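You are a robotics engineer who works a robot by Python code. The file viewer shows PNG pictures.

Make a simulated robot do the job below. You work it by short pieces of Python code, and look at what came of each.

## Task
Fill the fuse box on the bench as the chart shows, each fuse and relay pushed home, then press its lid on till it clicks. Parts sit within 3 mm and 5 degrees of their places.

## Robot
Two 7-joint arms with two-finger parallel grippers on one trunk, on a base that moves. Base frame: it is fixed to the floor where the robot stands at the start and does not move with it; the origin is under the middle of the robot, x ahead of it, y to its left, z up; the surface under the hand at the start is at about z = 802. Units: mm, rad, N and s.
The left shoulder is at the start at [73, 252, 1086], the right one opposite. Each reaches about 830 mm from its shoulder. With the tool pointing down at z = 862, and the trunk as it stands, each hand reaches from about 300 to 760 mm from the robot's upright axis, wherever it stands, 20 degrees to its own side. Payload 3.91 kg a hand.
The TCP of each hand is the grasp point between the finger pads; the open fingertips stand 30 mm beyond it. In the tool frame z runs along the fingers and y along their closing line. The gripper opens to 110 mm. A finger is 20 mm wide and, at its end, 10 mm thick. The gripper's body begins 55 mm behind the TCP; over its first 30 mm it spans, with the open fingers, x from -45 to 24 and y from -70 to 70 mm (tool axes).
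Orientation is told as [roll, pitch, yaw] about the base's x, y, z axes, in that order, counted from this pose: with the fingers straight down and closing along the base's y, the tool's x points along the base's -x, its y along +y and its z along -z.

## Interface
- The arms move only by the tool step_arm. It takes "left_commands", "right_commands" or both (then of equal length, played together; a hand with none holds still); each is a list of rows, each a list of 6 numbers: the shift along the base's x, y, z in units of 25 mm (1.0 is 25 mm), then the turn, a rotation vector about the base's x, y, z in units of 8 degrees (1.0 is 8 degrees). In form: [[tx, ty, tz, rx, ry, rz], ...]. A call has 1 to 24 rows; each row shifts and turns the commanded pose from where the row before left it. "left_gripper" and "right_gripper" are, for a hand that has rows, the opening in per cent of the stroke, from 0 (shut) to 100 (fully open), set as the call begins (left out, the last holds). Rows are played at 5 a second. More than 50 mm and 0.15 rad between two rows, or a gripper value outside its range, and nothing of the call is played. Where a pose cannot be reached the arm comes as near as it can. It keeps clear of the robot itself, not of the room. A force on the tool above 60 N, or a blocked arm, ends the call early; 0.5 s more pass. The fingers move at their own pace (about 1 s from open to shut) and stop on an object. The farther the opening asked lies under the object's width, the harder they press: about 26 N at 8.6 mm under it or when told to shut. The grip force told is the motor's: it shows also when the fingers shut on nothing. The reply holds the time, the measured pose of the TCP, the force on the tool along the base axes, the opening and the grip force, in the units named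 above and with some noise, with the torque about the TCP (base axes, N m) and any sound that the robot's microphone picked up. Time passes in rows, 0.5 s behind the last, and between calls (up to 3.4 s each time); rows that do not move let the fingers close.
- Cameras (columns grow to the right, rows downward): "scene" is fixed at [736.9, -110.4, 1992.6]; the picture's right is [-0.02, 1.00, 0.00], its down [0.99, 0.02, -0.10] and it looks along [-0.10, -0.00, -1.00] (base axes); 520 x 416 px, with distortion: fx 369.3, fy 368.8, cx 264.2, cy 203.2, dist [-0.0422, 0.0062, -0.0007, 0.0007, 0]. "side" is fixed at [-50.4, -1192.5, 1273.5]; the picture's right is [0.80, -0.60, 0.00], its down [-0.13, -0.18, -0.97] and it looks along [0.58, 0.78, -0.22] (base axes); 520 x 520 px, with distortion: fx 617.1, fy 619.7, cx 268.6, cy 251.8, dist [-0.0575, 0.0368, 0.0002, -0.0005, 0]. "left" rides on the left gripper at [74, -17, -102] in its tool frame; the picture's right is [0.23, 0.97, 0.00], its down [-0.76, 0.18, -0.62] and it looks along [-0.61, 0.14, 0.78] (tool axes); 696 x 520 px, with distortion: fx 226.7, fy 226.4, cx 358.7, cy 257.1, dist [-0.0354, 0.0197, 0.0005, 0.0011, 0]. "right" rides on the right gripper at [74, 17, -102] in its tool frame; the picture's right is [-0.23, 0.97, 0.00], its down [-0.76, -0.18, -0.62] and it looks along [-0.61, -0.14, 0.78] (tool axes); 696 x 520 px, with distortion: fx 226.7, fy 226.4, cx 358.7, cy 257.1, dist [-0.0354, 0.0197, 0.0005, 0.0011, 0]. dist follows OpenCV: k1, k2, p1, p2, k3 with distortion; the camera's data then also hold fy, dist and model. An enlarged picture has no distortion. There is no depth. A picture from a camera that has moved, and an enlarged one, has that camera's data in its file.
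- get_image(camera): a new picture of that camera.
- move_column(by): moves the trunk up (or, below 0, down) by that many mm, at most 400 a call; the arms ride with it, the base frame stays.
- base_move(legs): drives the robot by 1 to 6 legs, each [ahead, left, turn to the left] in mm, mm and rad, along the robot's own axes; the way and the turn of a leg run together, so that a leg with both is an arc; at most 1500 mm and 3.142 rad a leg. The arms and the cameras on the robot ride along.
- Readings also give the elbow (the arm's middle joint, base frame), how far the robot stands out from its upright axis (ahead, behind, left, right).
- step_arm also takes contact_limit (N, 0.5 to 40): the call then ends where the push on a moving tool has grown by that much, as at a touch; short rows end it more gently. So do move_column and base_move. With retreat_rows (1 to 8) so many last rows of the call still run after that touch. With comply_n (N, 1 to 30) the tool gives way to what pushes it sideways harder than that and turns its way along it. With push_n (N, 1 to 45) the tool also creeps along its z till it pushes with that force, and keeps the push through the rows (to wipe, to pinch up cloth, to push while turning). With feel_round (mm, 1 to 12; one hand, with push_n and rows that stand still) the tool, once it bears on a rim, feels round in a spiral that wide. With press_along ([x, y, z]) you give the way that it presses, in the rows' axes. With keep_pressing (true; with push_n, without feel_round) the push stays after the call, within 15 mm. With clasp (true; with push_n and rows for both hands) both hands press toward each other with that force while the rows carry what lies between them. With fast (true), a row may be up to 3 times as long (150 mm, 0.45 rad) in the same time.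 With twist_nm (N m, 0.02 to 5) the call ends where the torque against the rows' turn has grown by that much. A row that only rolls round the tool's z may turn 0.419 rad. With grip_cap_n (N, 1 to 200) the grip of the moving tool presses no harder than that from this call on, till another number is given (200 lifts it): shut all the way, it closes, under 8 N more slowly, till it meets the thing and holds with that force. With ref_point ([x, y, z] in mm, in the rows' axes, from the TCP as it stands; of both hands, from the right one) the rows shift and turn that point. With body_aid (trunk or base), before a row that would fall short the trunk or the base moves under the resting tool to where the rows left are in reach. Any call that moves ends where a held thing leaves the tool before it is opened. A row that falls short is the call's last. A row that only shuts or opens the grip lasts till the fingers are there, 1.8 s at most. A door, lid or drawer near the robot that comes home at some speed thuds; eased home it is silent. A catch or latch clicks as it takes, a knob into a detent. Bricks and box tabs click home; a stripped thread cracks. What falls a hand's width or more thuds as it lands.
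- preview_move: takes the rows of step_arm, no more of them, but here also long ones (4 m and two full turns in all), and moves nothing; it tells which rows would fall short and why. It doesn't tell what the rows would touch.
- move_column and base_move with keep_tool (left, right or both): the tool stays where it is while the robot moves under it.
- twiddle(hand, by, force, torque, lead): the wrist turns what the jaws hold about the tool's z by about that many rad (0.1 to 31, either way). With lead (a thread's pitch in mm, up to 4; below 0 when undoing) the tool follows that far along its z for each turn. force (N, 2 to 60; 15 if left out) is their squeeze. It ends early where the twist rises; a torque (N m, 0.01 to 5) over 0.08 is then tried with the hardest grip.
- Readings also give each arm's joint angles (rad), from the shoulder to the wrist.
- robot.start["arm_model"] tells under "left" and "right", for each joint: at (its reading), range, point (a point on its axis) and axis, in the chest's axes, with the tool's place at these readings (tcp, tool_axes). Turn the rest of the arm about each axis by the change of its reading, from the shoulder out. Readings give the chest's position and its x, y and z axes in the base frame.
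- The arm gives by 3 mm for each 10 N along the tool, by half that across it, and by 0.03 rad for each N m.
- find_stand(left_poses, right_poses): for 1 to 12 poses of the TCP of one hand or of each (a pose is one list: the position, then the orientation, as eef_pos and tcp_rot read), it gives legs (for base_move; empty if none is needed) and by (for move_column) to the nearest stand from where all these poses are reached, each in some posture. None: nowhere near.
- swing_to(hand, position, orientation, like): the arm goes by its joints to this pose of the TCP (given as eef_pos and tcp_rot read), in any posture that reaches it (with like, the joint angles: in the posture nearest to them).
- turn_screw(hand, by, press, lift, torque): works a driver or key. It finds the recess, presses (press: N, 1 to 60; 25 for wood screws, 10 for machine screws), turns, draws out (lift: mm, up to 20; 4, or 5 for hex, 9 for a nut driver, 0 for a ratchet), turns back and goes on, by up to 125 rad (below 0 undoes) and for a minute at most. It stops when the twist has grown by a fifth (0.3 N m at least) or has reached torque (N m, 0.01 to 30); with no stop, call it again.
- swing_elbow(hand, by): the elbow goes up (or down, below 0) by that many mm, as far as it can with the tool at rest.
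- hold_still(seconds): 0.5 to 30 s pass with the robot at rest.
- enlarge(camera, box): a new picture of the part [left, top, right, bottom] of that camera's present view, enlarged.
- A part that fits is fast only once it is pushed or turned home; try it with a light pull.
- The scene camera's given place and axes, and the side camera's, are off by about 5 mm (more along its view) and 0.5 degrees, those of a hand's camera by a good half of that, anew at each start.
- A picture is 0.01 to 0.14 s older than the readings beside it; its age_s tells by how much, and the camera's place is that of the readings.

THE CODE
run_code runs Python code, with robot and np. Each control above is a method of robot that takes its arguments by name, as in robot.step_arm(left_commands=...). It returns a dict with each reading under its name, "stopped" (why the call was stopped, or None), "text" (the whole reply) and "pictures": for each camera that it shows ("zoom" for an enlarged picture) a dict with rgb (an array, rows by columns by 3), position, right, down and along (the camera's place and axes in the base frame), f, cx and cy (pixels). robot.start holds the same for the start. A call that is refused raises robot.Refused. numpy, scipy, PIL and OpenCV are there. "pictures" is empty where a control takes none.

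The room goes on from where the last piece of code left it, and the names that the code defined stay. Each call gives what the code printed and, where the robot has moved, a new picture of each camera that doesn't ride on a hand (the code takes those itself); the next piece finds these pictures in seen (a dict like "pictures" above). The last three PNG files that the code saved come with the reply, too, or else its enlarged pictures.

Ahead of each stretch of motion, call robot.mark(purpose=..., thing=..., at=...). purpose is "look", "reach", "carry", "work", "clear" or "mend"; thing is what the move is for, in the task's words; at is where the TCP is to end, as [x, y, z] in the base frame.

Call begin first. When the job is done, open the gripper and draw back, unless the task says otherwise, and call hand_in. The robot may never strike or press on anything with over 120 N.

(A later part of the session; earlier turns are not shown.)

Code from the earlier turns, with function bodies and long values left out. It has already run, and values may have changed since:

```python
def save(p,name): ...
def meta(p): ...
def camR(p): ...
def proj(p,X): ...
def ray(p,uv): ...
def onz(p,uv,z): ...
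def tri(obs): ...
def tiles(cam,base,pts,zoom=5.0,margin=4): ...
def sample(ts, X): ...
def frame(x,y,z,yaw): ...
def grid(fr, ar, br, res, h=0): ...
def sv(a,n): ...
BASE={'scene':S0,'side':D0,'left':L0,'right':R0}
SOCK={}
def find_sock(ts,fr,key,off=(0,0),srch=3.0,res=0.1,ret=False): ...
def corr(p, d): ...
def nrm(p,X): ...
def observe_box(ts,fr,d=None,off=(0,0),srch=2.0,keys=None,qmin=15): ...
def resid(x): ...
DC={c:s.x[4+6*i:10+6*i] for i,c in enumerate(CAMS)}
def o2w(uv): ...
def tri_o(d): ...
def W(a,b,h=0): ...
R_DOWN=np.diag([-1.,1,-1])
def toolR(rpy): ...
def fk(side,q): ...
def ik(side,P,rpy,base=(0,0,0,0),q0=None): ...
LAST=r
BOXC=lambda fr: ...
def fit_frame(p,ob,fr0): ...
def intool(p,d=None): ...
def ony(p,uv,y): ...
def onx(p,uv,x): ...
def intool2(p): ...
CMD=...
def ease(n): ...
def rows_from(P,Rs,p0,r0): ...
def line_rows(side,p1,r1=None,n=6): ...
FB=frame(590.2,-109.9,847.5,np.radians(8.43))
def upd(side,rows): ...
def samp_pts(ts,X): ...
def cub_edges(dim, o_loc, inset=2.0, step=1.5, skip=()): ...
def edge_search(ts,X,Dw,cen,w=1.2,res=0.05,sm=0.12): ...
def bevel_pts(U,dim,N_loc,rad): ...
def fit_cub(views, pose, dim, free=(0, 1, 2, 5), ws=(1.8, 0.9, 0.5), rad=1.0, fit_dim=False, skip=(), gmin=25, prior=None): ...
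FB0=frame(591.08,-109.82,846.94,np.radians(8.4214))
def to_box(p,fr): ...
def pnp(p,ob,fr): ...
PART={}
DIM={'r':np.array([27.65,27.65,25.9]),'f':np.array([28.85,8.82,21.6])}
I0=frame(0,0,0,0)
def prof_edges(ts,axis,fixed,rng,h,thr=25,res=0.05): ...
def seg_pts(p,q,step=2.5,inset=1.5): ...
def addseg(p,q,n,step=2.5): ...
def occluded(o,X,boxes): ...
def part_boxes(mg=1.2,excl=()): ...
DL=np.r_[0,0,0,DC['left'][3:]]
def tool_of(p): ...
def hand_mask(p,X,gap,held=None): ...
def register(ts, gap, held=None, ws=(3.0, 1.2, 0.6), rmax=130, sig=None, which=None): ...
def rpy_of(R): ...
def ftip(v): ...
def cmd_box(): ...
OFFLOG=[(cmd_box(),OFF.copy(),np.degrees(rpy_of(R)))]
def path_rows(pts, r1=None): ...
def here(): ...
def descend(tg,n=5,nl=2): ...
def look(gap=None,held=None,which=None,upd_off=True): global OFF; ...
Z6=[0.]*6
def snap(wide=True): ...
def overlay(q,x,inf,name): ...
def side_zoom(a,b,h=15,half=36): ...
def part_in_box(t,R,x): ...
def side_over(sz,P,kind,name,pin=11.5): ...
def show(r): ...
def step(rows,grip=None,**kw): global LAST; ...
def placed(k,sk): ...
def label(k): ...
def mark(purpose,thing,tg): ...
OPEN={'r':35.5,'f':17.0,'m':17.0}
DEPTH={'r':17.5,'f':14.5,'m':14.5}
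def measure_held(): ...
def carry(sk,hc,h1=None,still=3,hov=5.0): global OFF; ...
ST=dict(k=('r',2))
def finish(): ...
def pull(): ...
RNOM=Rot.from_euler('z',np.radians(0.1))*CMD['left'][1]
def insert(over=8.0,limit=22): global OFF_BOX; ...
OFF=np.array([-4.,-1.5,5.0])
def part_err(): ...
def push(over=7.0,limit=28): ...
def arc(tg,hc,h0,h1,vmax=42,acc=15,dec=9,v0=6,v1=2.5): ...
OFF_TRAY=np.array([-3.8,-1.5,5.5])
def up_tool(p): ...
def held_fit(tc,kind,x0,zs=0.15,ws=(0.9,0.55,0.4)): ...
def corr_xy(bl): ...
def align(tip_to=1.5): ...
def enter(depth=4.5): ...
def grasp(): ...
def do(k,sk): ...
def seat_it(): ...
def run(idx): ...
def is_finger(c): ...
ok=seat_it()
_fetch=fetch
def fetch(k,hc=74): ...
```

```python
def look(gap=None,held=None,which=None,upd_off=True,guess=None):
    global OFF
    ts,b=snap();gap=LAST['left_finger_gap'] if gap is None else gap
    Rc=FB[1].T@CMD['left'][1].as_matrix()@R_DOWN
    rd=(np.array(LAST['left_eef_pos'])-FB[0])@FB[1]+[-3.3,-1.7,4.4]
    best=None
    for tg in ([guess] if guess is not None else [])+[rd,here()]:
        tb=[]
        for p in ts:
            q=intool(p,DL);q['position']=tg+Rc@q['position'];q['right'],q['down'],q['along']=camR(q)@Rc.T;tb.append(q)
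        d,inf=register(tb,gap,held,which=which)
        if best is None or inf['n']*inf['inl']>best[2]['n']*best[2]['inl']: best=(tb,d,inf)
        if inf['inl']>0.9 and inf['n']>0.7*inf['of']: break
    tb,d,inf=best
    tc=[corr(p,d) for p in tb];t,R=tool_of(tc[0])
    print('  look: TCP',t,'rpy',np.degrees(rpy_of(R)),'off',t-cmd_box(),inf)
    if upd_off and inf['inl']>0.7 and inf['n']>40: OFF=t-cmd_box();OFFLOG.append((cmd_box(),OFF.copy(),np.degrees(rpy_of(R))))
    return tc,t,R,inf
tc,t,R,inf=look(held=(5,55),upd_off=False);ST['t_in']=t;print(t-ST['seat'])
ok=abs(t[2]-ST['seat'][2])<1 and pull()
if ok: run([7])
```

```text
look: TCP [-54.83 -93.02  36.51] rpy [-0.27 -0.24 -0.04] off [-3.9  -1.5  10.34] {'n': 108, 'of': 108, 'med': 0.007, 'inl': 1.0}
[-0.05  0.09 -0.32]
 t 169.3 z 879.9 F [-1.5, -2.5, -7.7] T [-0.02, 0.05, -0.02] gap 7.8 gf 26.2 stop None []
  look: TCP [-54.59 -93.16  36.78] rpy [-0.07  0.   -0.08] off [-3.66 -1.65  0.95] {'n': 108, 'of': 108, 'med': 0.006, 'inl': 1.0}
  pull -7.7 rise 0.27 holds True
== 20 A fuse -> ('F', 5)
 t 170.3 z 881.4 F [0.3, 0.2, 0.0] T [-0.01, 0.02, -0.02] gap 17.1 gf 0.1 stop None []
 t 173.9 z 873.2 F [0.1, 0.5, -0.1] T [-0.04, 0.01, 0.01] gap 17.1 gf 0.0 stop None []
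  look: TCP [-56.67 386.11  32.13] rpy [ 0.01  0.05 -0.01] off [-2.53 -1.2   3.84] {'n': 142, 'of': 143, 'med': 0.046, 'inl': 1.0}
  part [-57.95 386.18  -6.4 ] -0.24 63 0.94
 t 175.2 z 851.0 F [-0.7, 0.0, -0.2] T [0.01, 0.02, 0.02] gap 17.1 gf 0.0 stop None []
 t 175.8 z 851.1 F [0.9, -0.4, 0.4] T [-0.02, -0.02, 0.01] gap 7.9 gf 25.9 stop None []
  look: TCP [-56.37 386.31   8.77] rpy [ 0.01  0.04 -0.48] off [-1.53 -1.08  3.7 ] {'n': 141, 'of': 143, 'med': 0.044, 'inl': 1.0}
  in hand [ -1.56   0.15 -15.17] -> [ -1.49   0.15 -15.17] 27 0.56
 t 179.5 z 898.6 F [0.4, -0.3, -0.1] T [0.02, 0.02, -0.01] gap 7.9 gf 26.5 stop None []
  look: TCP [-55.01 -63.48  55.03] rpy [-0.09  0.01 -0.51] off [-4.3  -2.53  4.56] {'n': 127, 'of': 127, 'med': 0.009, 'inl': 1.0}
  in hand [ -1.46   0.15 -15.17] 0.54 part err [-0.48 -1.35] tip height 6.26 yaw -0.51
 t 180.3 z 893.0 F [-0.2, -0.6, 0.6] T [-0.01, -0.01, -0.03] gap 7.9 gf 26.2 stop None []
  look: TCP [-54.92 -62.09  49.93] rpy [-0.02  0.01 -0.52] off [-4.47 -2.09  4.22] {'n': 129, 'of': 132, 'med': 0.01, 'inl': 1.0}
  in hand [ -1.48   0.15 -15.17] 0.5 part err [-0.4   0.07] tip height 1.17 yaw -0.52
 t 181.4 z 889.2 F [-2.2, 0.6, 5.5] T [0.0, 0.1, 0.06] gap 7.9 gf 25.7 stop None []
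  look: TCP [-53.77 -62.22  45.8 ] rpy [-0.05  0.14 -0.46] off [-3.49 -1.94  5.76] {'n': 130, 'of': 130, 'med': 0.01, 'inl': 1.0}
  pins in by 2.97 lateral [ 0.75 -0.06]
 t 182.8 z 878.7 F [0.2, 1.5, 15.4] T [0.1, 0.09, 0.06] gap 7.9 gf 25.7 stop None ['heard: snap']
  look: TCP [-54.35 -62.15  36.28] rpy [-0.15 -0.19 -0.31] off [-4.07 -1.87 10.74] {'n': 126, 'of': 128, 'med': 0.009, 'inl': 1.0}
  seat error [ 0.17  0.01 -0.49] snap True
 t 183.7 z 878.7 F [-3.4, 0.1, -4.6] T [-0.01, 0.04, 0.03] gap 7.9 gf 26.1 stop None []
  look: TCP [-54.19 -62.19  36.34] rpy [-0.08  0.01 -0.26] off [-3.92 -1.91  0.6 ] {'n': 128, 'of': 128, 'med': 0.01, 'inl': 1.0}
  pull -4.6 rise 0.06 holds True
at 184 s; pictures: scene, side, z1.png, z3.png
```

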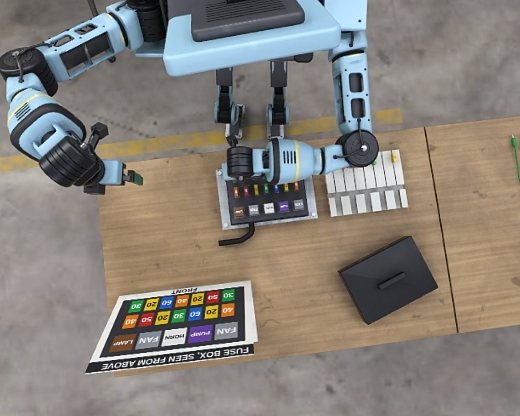

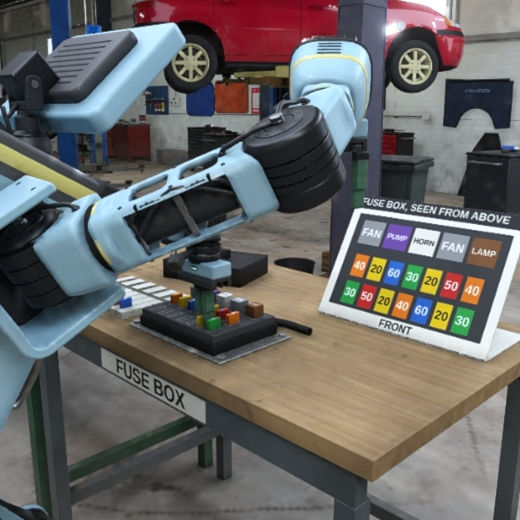

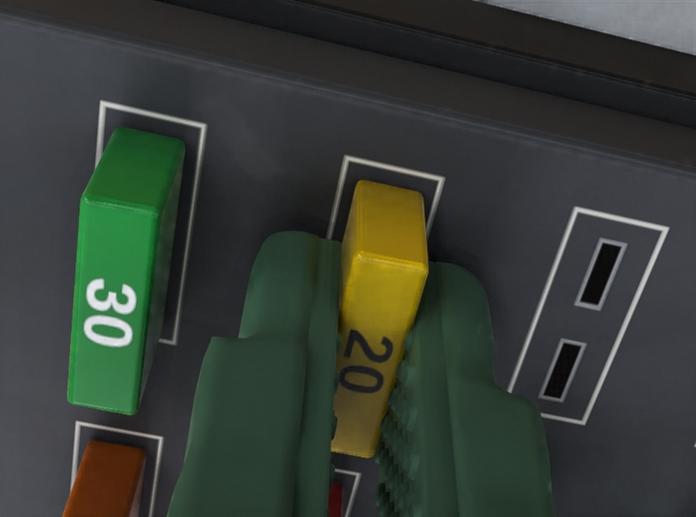

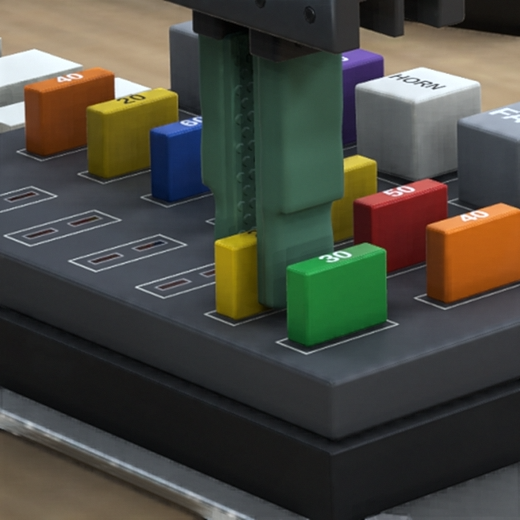

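```python
run([8,9])
```

```text
== 60 A fuse -> ('F', 4)
 t 184.7 z 878.8 F [-0.2, -0.1, -0.8] T [0.04, -0.02, -0.01] gap 16.9 gf 0.0 stop None []
 t 187.6 z 876.1 F [0.8, -0.1, -0.3] T [-0.01, -0.01, 0.02] gap 16.9 gf 0.0 stop None []
  look: TCP [-57.25 221.79  32.85] rpy [-0.08  0.05 -0.22] off [-2.39 -0.48  4.38] {'n': 118, 'of': 120, 'med': 0.041, 'inl': 0.99}
  part [-57.96 221.11  -6.4 ] -0.0 63 0.89
 t 188.9 z 851.9 F [-0.3, 0.3, 0.6] T [0.05, -0.02, 0.02] gap 16.9 gf 0.0 stop None []
 t 189.5 z 852.1 F [0.4, 0.3, -0.3] T [0.0, -0.02, -0.02] gap 8.0 gf 26.4 stop None []
  look: TCP [-58.13 221.25   8.64] rpy [-0.09  0.06 -0.21] off [-2.89 -0.61  3.82] {'n': 114, 'of': 125, 'med': 0.045, 'inl': 1.0}
  in hand [  0.18   0.15 -15.04] -> [  0.2    0.15 -15.03] 26 0.5
 t 192.1 z 897.6 F [0.0, -0.5, 0.0] T [0.02, 0.03, 0.02] gap 8.0 gf 26.0 stop None []
  look: TCP [-55.17 -32.27  54.47] rpy [-0.1   0.02 -0.22] off [-2.77 -2.32  4.14] {'n': 151, 'of': 152, 'med': 0.008, 'inl': 1.0}
  in hand [  0.16   0.15 -15.03] 0.52 part err [ 0.98 -1.15] tip height 5.84 yaw -0.22
 t 192.9 z 892.5 F [0.2, 0.2, -0.1] T [0.01, -0.01, 0.02] gap 8.0 gf 26.0 stop None []
  look: TCP [-55.97 -31.28  49.82] rpy [-0.06  0.04 -0.21] off [-2.91 -2.15  3.82] {'n': 149, 'of': 149, 'med': 0.008, 'inl': 1.0}
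  in hand [  0.15   0.15 -15.03] 0.48 part err [ 0.17 -0.14] tip height 1.19 yaw -0.21
 t 194.0 z 889.0 F [0.2, -1.9, 2.5] T [-0.08, 0.03, 0.03] gap 8.0 gf 26.2 stop None []
  look: TCP [-56.   -30.95  45.53] rpy [-0.3   0.01 -0.2 ] off [-3.01 -1.74  5.22] {'n': 146, 'of': 148, 'med': 0.007, 'inl': 1.0}
  pins in by 3.1 lateral [0.14 0.19]
 t 195.4 z 879.1 F [-0.6, 1.4, 19.3] T [0.08, 0.05, 0.04] gap 8.0 gf 25.9 stop None ['heard: snap']
  look: TCP [-55.98 -31.1   36.2 ] rpy [-0.19 -0.12 -0.13] off [-2.99 -1.89 10.4 ] {'n': 145, 'of': 146, 'med': 0.008, 'inl': 1.0}
  seat error [ 0.15  0.04 -0.42] snap True
 t 196.3 z 880.3 F [-2.7, -1.1, -7.9] T [-0.04, 0.06, -0.01] gap 8.0 gf 26.5 stop None []
  look: TCP [-55.61 -31.18  37.43] rpy [-0.05  0.32 -0.16] off [-2.62 -1.98 -0.52] {'n': 143, 'of': 146, 'med': 0.007, 'inl': 1.0}
  pull -7.9 rise 1.23 holds False
NOT OK
at 196 s; pictures: scene, side, z1.png, z3.png
```

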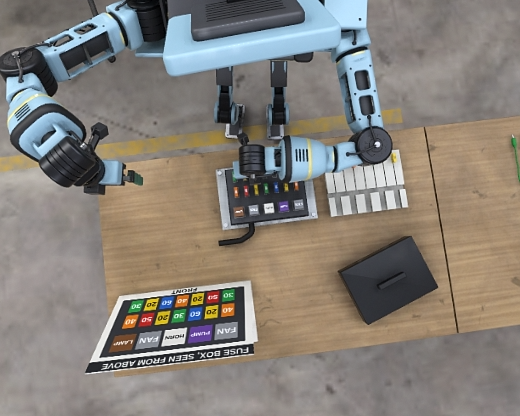

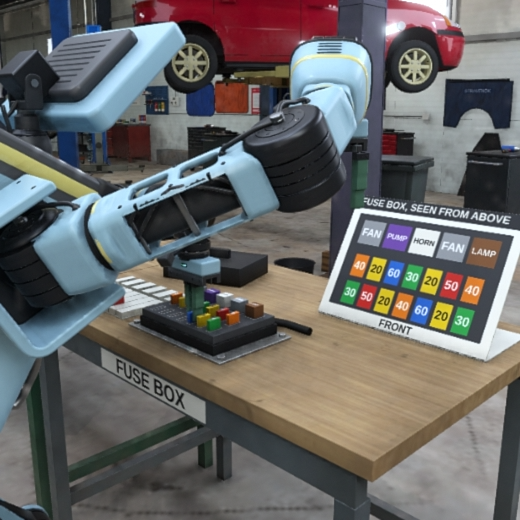

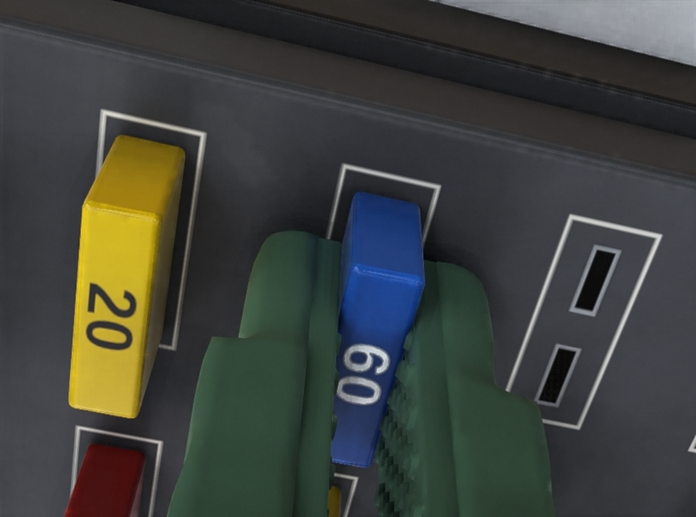

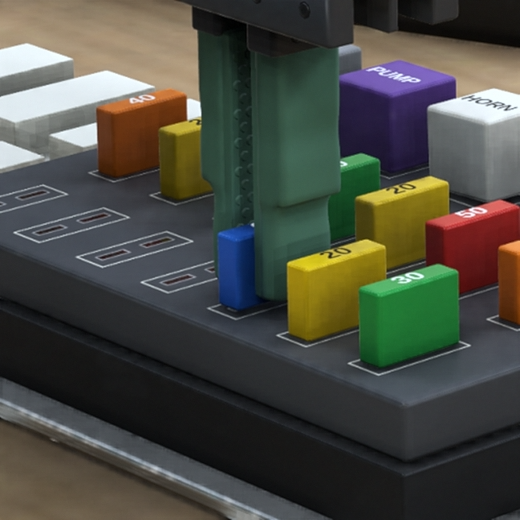

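```python
def pull():
    p=here();defl=ST['t_in'][2]-p[2];up=0.5*((max(ST['F'],0)+3.7)/2.15+defl+1.8)
    r=step(path_rows([p+[0,0,up*0.55],p+[0,0,up]])+[Z6,Z6])
    if r['left_force'][2]>-1.5: r=step(path_rows([here()+[0,0,1.2]])+[Z6,Z6])
    tc,t,R,inf=look(held=(5,55),upd_off=False);ST['tc']=tc
    ok=r['left_force'][2]<-1.4 and t[2]-ST['t_in'][2]<0.3
    print('  pull',r['left_force'][2],'rise',round(t[2]-ST['t_in'][2],2),'holds',ok)
    if ok: placed(ST['k'],ST['sk'])
    return ok
mark('work',label(ST['k'])+' into its socket',ST['seat'])
push();print(ST['snap'],ST['t_in']-ST['seat'])
save(side_zoom(*SOCK[ST['sk']][:2],10,20),'z3.png')
```

```text
t 197.5 z 879.2 F [-1.7, 1.9, 14.3] T [0.05, 0.1, 0.07] gap 8.0 gf 26.3 stop None []
  look: TCP [-55.91 -31.13  36.22] rpy [-0.15 -0.04 -0.15] off [-2.92 -1.93 10.41] {'n': 146, 'of': 146, 'med': 0.007, 'inl': 1.0}
  seat error [ 0.23 -0.   -0.41] snap False
False [ 0.23 -0.   -0.41]
at 198 s; pictures: scene, side, z3.png
```

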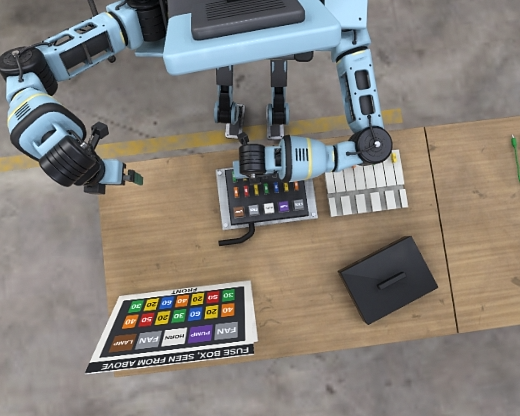

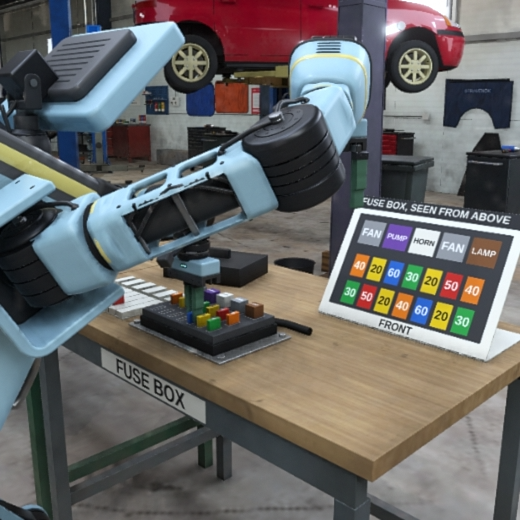

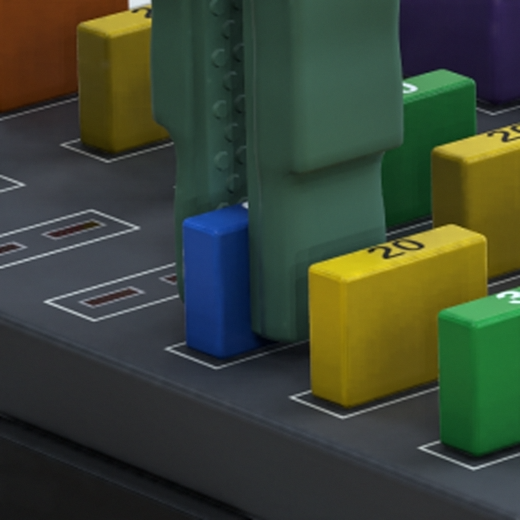

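```python
ok=pull();print(ok);save(side_zoom(*SOCK[ST['sk']][:2],10,20),'z3.png')
```

```text
t 198.4 z 879.3 F [-2.6, -0.8, -2.1] T [0.0, 0.05, 0.03] gap 8.0 gf 26.0 stop None []
  look: TCP [-55.74 -31.2   36.28] rpy [-0.05  0.17 -0.18] off [-2.75 -1.99  2.09] {'n': 144, 'of': 146, 'med': 0.006, 'inl': 1.0}
  pull -2.1 rise 0.06 holds True
True
at 198 s; pictures: scene, side, z3.png
```

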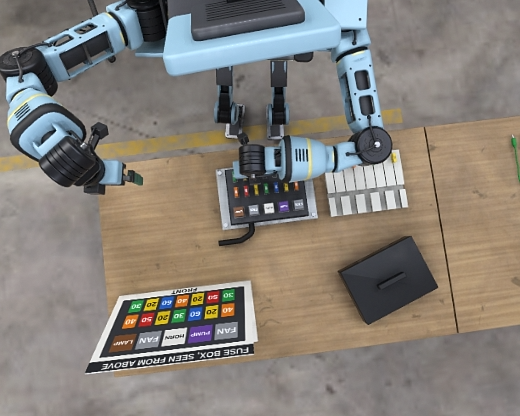

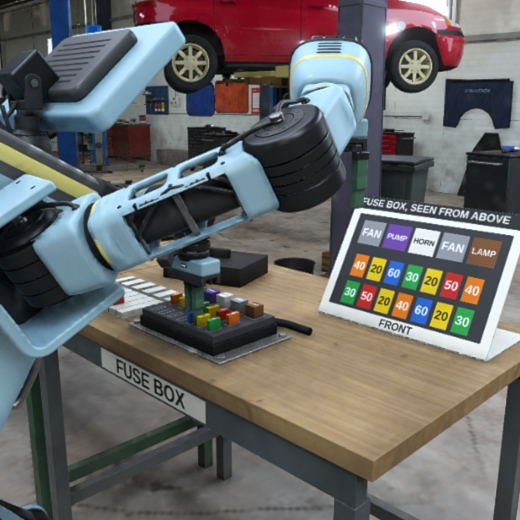

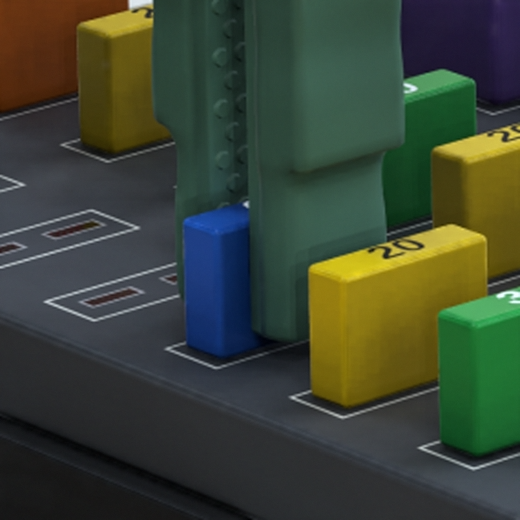

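```python
r=step(path_rows([here()+[0,0,1.2]])+[Z6,Z6])
tc,t,R,inf=look(held=(5,55),upd_off=False);print(t-ST['t_in'])
if r['left_force'][2]<-3.3 and t[2]-ST['t_in'][2]<0.25: run([9])
```

```text
t 199.1 z 879.3 F [-1.6, 0.0, -6.3] T [-0.03, 0.01, 0.04] gap 8.0 gf 25.7 stop None []
  look: TCP [-55.79 -31.16  36.29] rpy [-0.09  0.11 -0.16] off [-2.79 -1.95  0.91] {'n': 142, 'of': 146, 'med': 0.006, 'inl': 1.0}
[ 0.13 -0.02  0.08]
== 40 A fuse -> ('F', 3)
 t 200.1 z 879.5 F [0.5, -0.2, 0.4] T [0.01, -0.02, 0.0] gap 16.8 gf 0.0 stop None []
 t 202.9 z 874.5 F [1.1, 0.5, -0.7] T [0.04, -0.02, 0.03] gap 16.8 gf 0.2 stop None []
  look: TCP [-57.7  286.56  31.81] rpy [-0.18  0.15 -0.15] off [-2.73 -1.54  3.25] {'n': 195, 'of': 196, 'med': 0.049, 'inl': 1.0}
  part [-57.92 287.2   -6.4 ] 0.19 63 0.92
 t 204.2 z 852.0 F [0.6, 0.4, 0.1] T [-0.01, 0.0, 0.01] gap 16.8 gf 0.1 stop None []
 t 204.8 z 852.1 F [0.3, 0.7, -0.3] T [-0.02, -0.02, -0.03] gap 8.0 gf 26.0 stop None []
  look: TCP [-58.21 287.68   9.43] rpy [-0.21  0.13 -0.17] off [-3.18 -0.84  3.89] {'n': 194, 'of': 194, 'med': 0.05, 'inl': 0.99}
  in hand [  0.32   0.15 -15.83] -> [  0.33   0.15 -15.83] 27 0.56
 t 207.7 z 897.3 F [-0.5, -0.9, -0.3] T [0.05, 0.01, 0.01] gap 8.0 gf 25.8 stop None []
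  look: TCP [-55.75  -0.71  53.84] rpy [-0.13  0.09 -0.14] off [-3.22 -1.76  2.72] {'n': 165, 'of': 165, 'med': 0.011, 'inl': 1.0}
  in hand [  0.33   0.15 -15.82] 0.52 part err [ 0.56 -0.6 ] tip height 4.42 yaw -0.14
 t 208.9 z 889.4 F [1.0, -1.0, 3.1] T [-0.04, -0.02, 0.02] gap 8.0 gf 26.3 stop None []
  look: TCP [-56.83   0.02  46.92] rpy [-0.18  0.07 -0.1 ] off [-3.88 -1.52  4.71] {'n': 160, 'of': 160, 'med': 0.007, 'inl': 1.0}
  pins in by 2.5 lateral [-0.52  0.13]
 t 210.2 z 880.8 F [3.0, -2.0, 10.7] T [-0.02, 0.04, 0.02] gap 8.0 gf 25.9 stop None ['heard: snap']
  look: TCP [-56.52   0.14  37.04] rpy [-0.4  -0.11 -0.09] off [-3.57 -1.4   9.33] {'n': 156, 'of': 156, 'med': 0.009, 'inl': 1.0}
  seat error [-0.21  0.26 -0.38] snap True
 t 211.1 z 880.8 F [0.3, -1.7, -5.4] T [-0.02, -0.05, 0.02] gap 8.0 gf 25.9 stop None []
  look: TCP [-56.36  -0.08  37.06] rpy [-0.12  0.11 -0.11] off [-3.41 -1.62  1.79] {'n': 155, 'of': 156, 'med': 0.009, 'inl': 1.0}
  pull -5.4 rise 0.02 holds True
at 211 s; pictures: scene, side, z1.png, z3.png
```

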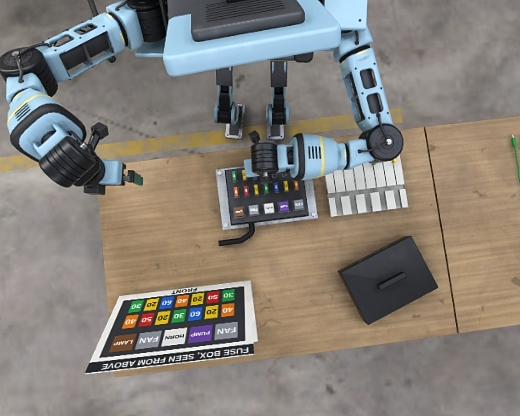

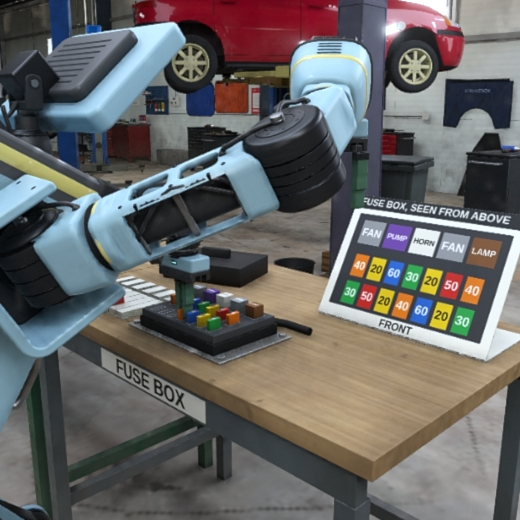

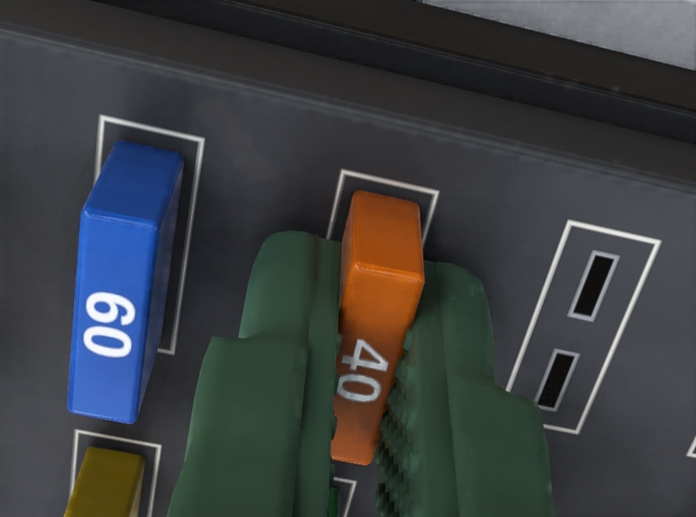

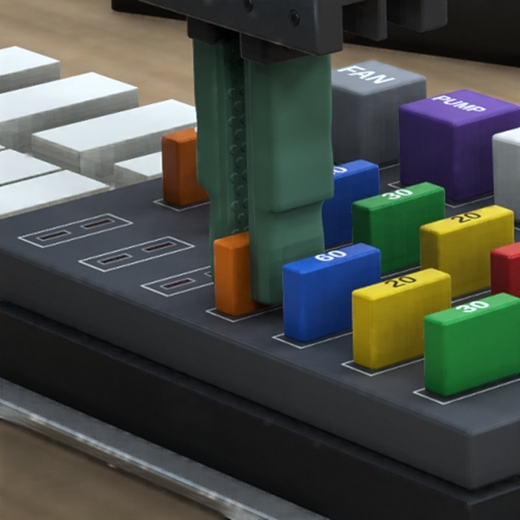

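```python
MEAN=np.array([-3.4,-1.5]);OFF_BOX=np.array([-3.4,-1.8,3.7])
run([10,11])
```

```text
== 20 A fuse -> ('F', 2)
 t 212.1 z 881.0 F [-0.7, 0.4, -1.0] T [-0.02, 0.0, -0.01] gap 16.7 gf 0.0 stop None []
 t 215.6 z 874.2 F [-0.4, -0.6, -0.6] T [0.01, 0.0, -0.02] gap 16.7 gf 0.1 stop None []
  look: TCP [-57.07 418.33  32.31] rpy [-0.05  0.1  -0.1 ] off [-2.11 -1.73  3.7 ] {'n': 141, 'of': 141, 'med': 0.052, 'inl': 0.99}
  part [-57.94 419.22  -6.4 ] -0.13 63 0.92
 t 217.0 z 853.0 F [0.0, -0.2, -0.7] T [0.0, 0.02, 0.01] gap 16.7 gf 0.0 stop None []
 t 217.5 z 852.9 F [-0.5, -2.9, 0.3] T [-0.11, 0.01, 0.01] gap 8.4 gf 25.6 stop None []
  look: TCP [-57.75 419.75  10.1 ] rpy [-0.13  0.03 -0.09] off [-2.33 -0.89  4.82] {'n': 134, 'of': 135, 'med': 0.049, 'inl': 1.0}
  in hand [ -0.18   0.15 -16.5 ] -> [ -0.13   0.15 -16.5 ] 27 0.56
 t 220.7 z 898.4 F [-0.4, -0.1, 0.4] T [-0.01, 0.0, 0.0] gap 8.3 gf 25.9 stop None []
  look: TCP [-55.34  30.41  55.48] rpy [-0.08  0.16 -0.07] off [-2.86 -2.24  3.58] {'n': 140, 'of': 140, 'med': 0.013, 'inl': 1.0}
  in hand [ -0.12   0.15 -16.5 ] 0.41 part err [ 0.5  -0.46] tip height 5.38 yaw -0.07
 t 221.7 z 894.0 F [-0.9, 0.3, 0.2] T [-0.04, -0.02, -0.03] gap 8.3 gf 25.8 stop None []
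  look: TCP [-56.49  31.21  51.63] rpy [-0.1   0.14 -0.08] off [-3.7  -1.64  3.61] {'n': 136, 'of': 136, 'med': 0.012, 'inl': 1.0}
  in hand [ -0.13   0.15 -16.5 ] 0.41 part err [-0.66  0.33] tip height 1.53 yaw -0.08
 t 222.8 z 888.6 F [-0.4, 0.0, 2.8] T [0.02, 0.04, 0.02] gap 8.3 gf 25.9 stop None []
  look: TCP [-55.53  30.94  46.32] rpy [-0.11  0.17 -0.05] off [-3.31 -1.54  4.33] {'n': 136, 'of': 136, 'med': 0.012, 'inl': 1.0}
  pins in by 3.77 lateral [0.3  0.06]
 t 224.2 z 879.9 F [1.6, -1.0, 12.6] T [-0.06, 0.05, 0.03] gap 8.3 gf 26.5 stop None ['heard: snap']
  look: TCP [-55.96  31.06  37.49] rpy [-0.32 -0.04 -0.01] off [-3.75 -1.42 10.  ] {'n': 131, 'of': 133, 'med': 0.012, 'inl': 1.0}
  seat error [-0.14  0.18 -0.61] snap True
 t 225.1 z 879.9 F [0.8, -0.7, -2.2] T [0.02, -0.02, 0.02] gap 8.3 gf 25.8 stop None []
  look: TCP [-55.83  30.88  37.49] rpy [-0.1   0.13 -0.04] off [-3.62 -1.6   2.11] {'n': 131, 'of': 133, 'med': 0.013, 'inl': 1.0}
  pull -2.2 rise -0.0 holds True
== 50 A fuse -> ('F', 1)
 t 225.7 z 880.6 F [1.0, -0.4, -0.2] T [-0.02, -0.01, -0.03] gap 16.8 gf 0.1 stop None []
 t 228.1 z 875.9 F [-0.4, 0.5, -0.2] T [0.0, -0.01, -0.01] gap 16.8 gf 0.0 stop None []
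  look: TCP [-57.61 254.52  32.68] rpy [-0.24  0.08 -0.09] off [-2.41 -0.51  4.32] {'n': 168, 'of': 168, 'med': 0.052, 'inl': 0.99}
  part [-57.91 254.24  -6.4 ] 0.16 63 0.9
 t 229.4 z 851.0 F [0.4, -0.2, -0.2] T [0.01, -0.01, -0.01] gap 16.8 gf 0.0 stop None []
 t 230.0 z 851.0 F [0.2, 0.2, 0.6] T [0.05, 0.04, 0.01] gap 8.0 gf 25.9 stop None []
  look: TCP [-59.85 253.58   9.77] rpy [-0.18  0.1  -0.09] off [-4.55 -1.34  4.96] {'n': 169, 'of': 169, 'med': 0.055, 'inl': 0.99}
  in hand [  1.97   0.15 -16.17] -> [  1.94   0.15 -16.17] 26 0.58
 t 232.2 z 898.7 F [-0.3, -0.2, 0.3] T [-0.04, 0.01, 0.01] gap 8.0 gf 25.9 stop None []
  look: TCP [-56.83  61.28  56.02] rpy [-0.05  0.13 -0.  ] off [-2.3  -2.37  4.45] {'n': 104, 'of': 104, 'med': 0.012, 'inl': 1.0}
  in hand [  1.91   0.15 -16.16] 0.5 part err [ 1.04 -0.59] tip height 6.25 yaw -0.0
 t 232.9 z 893.3 F [0.0, -0.3, 0.4] T [-0.01, 0.01, 0.01] gap 8.0 gf 26.3 stop None []
  look: TCP [-58.9   61.55  50.24] rpy [-0.05  0.16 -0.04] off [-3.71 -2.38  3.42] {'n': 99, 'of': 99, 'med': 0.011, 'inl': 1.0}
  in hand [  1.86   0.15 -16.16] 0.5 part err [-1.08 -0.31] tip height 0.47 yaw -0.04
 t 234.1 z 888.7 F [1.0, -0.6, 1.7] T [0.0, -0.05, 0.03] gap 8.0 gf 25.9 stop None []
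  look: TCP [-58.09  61.92  46.69] rpy [-0.12  0.02 -0.  ] off [-3.89 -2.06  4.84] {'n': 101, 'of': 101, 'med': 0.01, 'inl': 1.0}
  pins in by 3.08 lateral [-0.28  0.05]
 t 235.5 z 880.4 F [-1.0, 1.6, 15.7] T [0.02, 0.09, 0.05] gap 8.0 gf 26.0 stop None ['heard: snap']
  look: TCP [-57.93  61.85  37.37] rpy [-0.09  0.04 -0.  ] off [-3.73 -2.13 10.02] {'n': 97, 'of': 97, 'med': 0.011, 'inl': 1.0}
  seat error [-0.11 -0.02 -0.39] snap True
 t 236.4 z 880.5 F [-0.1, -1.1, -8.5] T [-0.03, -0.05, 0.04] gap 8.0 gf 25.7 stop None []
  look: TCP [-57.8   61.85  37.42] rpy [-0.08  0.2  -0.02] off [-3.6  -2.13  1.36] {'n': 97, 'of': 97, 'med': 0.01, 'inl': 1.0}
  pull -8.5 rise 0.05 holds True
at 236 s; pictures: scene, side, z1.png, z2.png, z3.png
```

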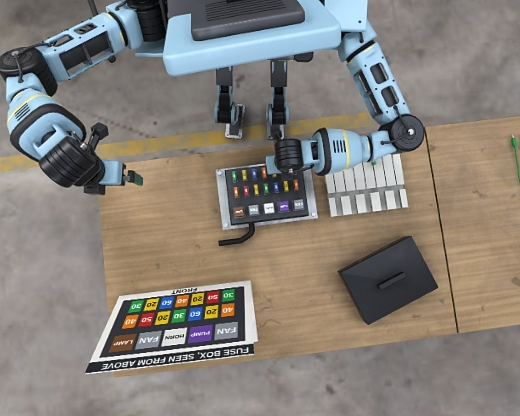

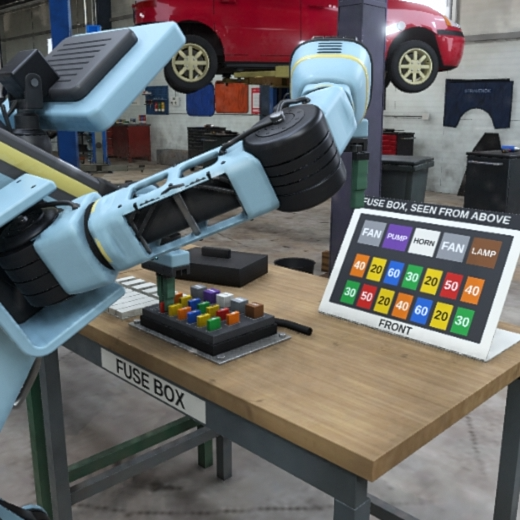

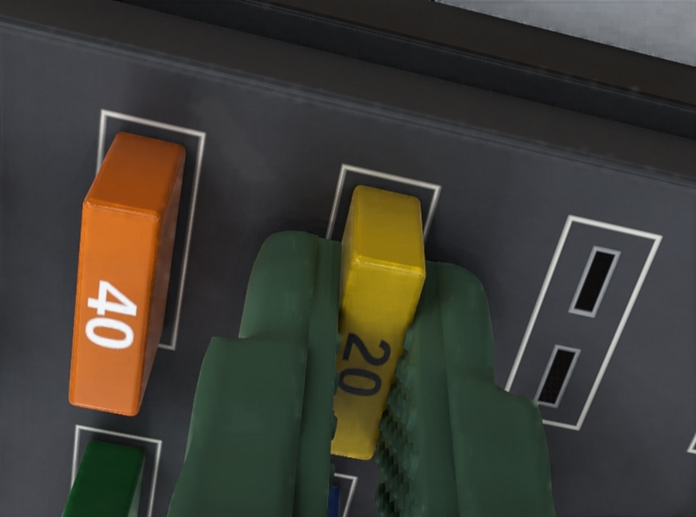

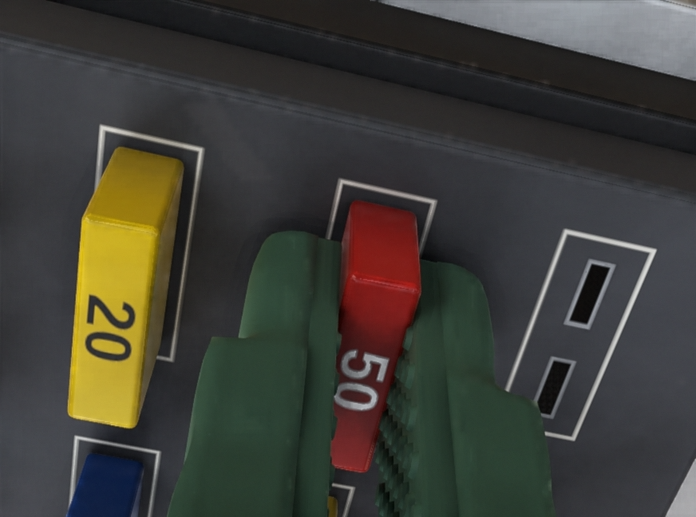

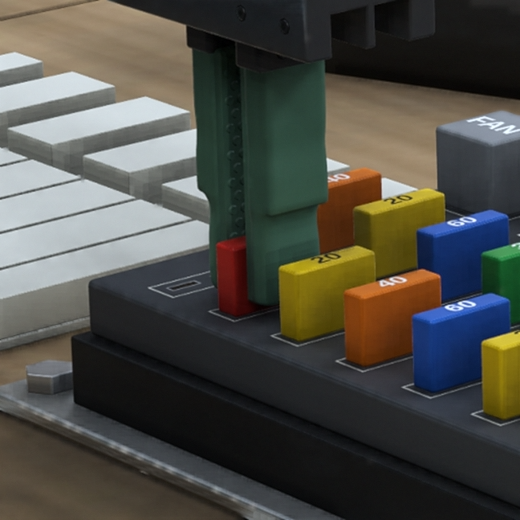

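```python
def release():
    k0=ST['k'];mark('clear',label(k0),here());F=LAST['left_force'][2]
    rows=[Z6] if F>-6 else path_rows([here()-[0,0,2.0]])+[Z6]
    r=step(rows,grip=OPEN[k0[0]])
    if r['left_finger_gap']<OPEN[k0[0]]-2: r=step([Z6])
    assert r['stopped'] is None and r['left_finger_gap']>OPEN[k0[0]]-2
def _fetch(k,hc=74):
    global OFF,ST
    P=PART[k]['pose'];kind=k[0];hov=np.r_[P[:2],P[2]+30+9]
    release()
    mark('reach',label(k),np.r_[P[:2],P[2]-DEPTH[kind]+30])
    pts=arc(hov+(OFF-OFF_TRAY),hc,62,hov[2]+8)
    r=step(path_rows(pts,RNOM)+[Z6],grip=OPEN[kind]);assert r['stopped'] is None
    OFF=OFF_TRAY.copy()
    tc,t,R,inf=look();assert inf['inl']>0.8 and inf['n']>60
    x,i2=fit_cub([tc[:1]],P,DIM[kind],ws=(1.5,0.8,0.5),prior=[(2,P[2],0.003)]);print('  part',x[:3],round(np.degrees(x[5]),2),i2['n'],round(i2['inl'],2))
    ST=dict(k=k,tc=tc,seen=x,seenfit=(tc[0],x,i2))
    return x
run([12])
```

```text
== 30 A fuse -> ('F', 0)
 t 237.2 z 880.9 F [-0.2, 0.3, -0.5] T [0.02, -0.02, 0.0] gap 16.7 gf 0.0 stop None []
 t 240.0 z 873.2 F [0.8, -0.8, -0.3] T [-0.01, -0.01, -0.02] gap 16.7 gf 0.2 stop None []
  look: TCP [-58.51 354.01  31.06] rpy [-0.19 -0.14 -0.32] off [-3.81 -0.15  2.92] {'n': 224, 'of': 225, 'med': 0.056, 'inl': 1.0}
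  part [-57.86 353.14  -6.4 ] 0.05 51 0.98
 t 241.4 z 852.2 F [0.5, 0.2, 0.4] T [0.02, 0.01, -0.02] gap 16.7 gf 0.1 stop None []
 t 241.9 z 852.2 F [0.2, 0.4, 0.2] T [-0.01, -0.02, -0.02] gap 7.8 gf 25.9 stop None []
  look: TCP [-58.75 352.37   9.76] rpy [-0.21 -0.12 -0.3 ] off [-4.53 -1.27  4.19] {'n': 227, 'of': 229, 'med': 0.05, 'inl': 1.0}
  in hand [  0.85   0.15 -16.16] -> [ -0.06   0.15 -16.15] 19 0.84
Traceback (most recent call last):
  File "code53", line 20, in <module>
    run([12])
    ~~~^^^^^^
  File "code42", line 49, in run
    ok=do(*PLAN[i]);save(ST['tc'][0],f'z{n%2+1}.png')
  File "code42", line 34, in do
    fetch(k);grasp();P,yw=carry(sk,68,still=1,hov=5.5)
             ~~~~~^^
  File "code42", line 30, in grasp
    assert abs(xh[0]-x0[0])<0.8
           ^^^^^^^^^^^^^^^^^^^^
AssertionError
at 242 s; pictures: scene, side, 1072_zoom.png, 1073_zoom.png, 1074_zoom.png
```

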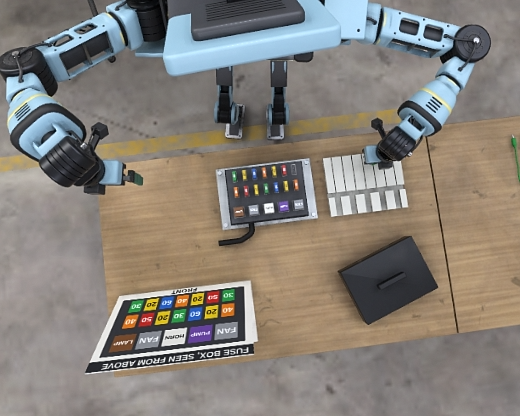

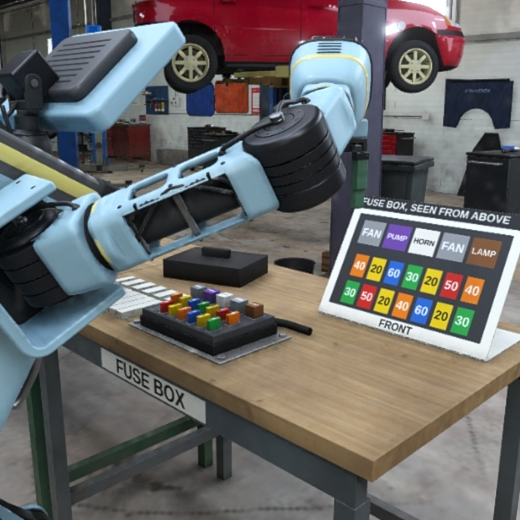

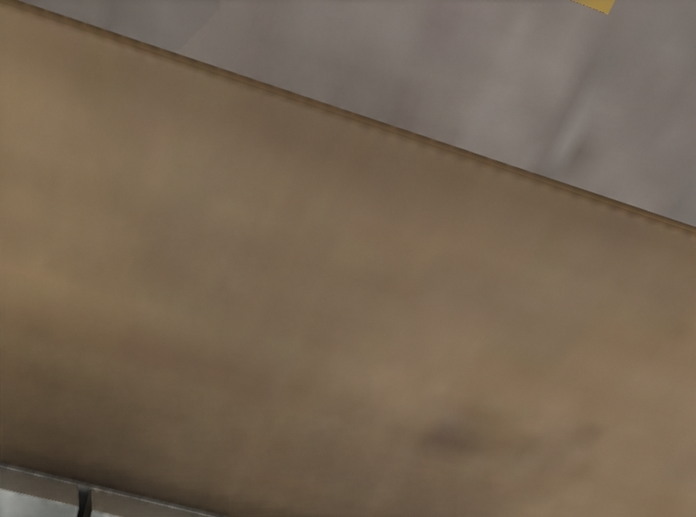

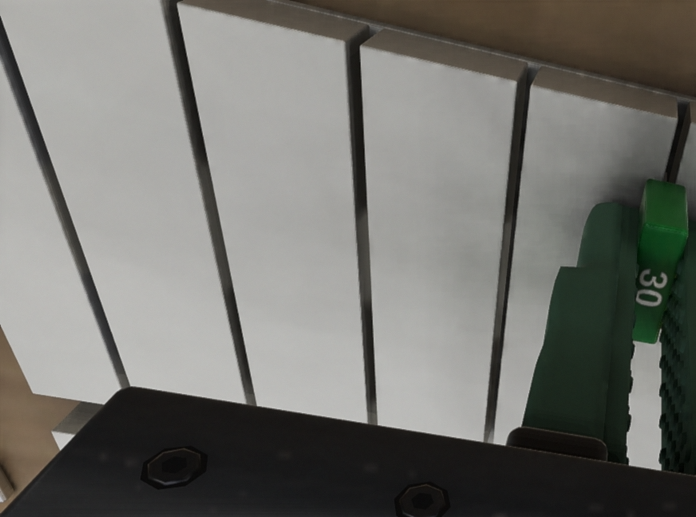

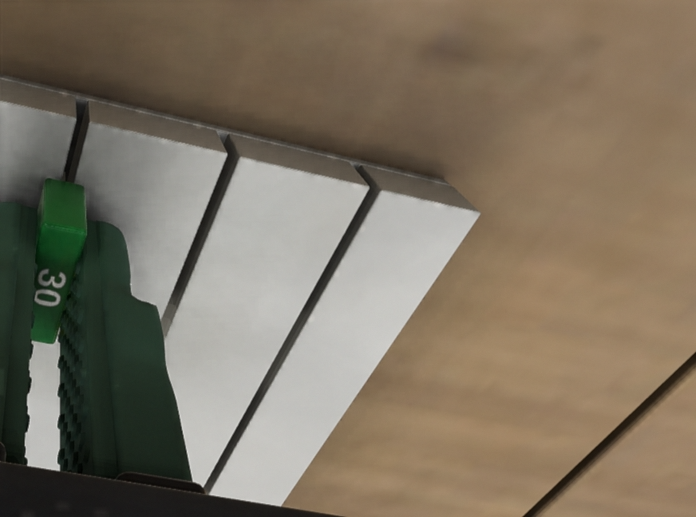

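```python
tc,t,R,inf=look(held=(8,42))
_isf=is_finger
def is_finger(c): return np.zeros(len(c),bool)
xh,i2,q=held_fit(tc,'f',np.array([0.85,0.15,-16.16,0,0,0]));print(xh[:3],i2['n'],i2['inl']);overlay(q,xh,i2,'z1.png')
ST.update(xh=xh,fit=(q,xh,i2))
def survey():
    V=[]
    for c in ('scene','side'):
        ts=tiles(c,BASE[c],np.r_[BOXC(FB),BOXC(FB)+[0,0,30]],zoom=6.0);V.append([to_box(corr(t,DC[c]),FB0) for t in ts])
    for k,P in sorted([(k,P) for k,P in PART.items() if 'sock' in P],key=lambda v:v[1]['sock']):
        x,i=fit_cub(V,P['pose'],DIM[k[0]],ws=(1.3,0.8,0.6),skip=('-abot','-bbot','+abot','+bbot'))
        print(P['sock'],P['name'],np.round(x[:3]-P['pose'][:3],2),round(np.degrees(x[5]),1),i['n'],round(i['inl'],2))
    return V
V=survey()
sv(sample(V[0],grid(I0,(-95,100),(-130,130),0.3,21.6))[::-1,::-1],'z2.png')
save(side_zoom(0,0,10,75),'z3.png')
```

```text
look: TCP [-58.75 352.37   9.76] rpy [-0.21 -0.13 -0.3 ] off [-4.53 -1.27  4.19] {'n': 227, 'of': 229, 'med': 0.05, 'inl': 1.0}
[  0.73   0.15 -16.16] 29 0.5517241379310345
('F', 1) 50 [ 0.62  0.98 -0.43] 0.5 79 0.75
('F', 2) 20 [-0.08  0.19 -0.18] -0.2 79 0.75
('F', 3) 40 [ 0.05  0.85 -0.43] 1.9 78 0.65
('F', 4) 60 [-0.35 -0.87  0.19] -1.6 79 0.68
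('F', 5) 20 [ 0.3   0.1  -0.14] -0.5 78 0.85
('F', 6) 30 [-0.45 -0.89  0.68] -0.7 83 0.75
('M', 0) 40 [-0.    0.25 -0.26] 0.5 76 0.74
('M', 1) 20 [ 0.73  0.75 -0.4 ] -0.2 77 0.57
('M', 2) 60 [ 0.91  1.24 -0.62] 1.2 74 0.64
('M', 3) 30 [ 0.25  1.15 -0.51] 3.1 76 0.49
('M', 4) 20 [ 0.22  0.07 -0.17] 0.0 77 0.74
('M', 5) 50 [-0.36 -0.56  0.15] -0.0 78 0.58
('M', 6) 40 [-0.34 -0.83  0.25] -0.4 84 0.76
('R', 0) FAN [ 0.31  0.24 -0.34] -0.2 105 0.63
('R', 1) PUMP [ 1.04  1.06 -0.65] -0.2 104 0.72
('R', 2) HORN [0.09 0.94 0.33] -1.2 107 0.64
('R', 3) FAN [-0.27  0.15 -0.16] 0.1 104 0.87
('R', 4) LAMP [ 0.09  0.32 -0.31] -0.4 116 0.58
at 242 s; pictures: z1.png, z2.png, z3.png
```

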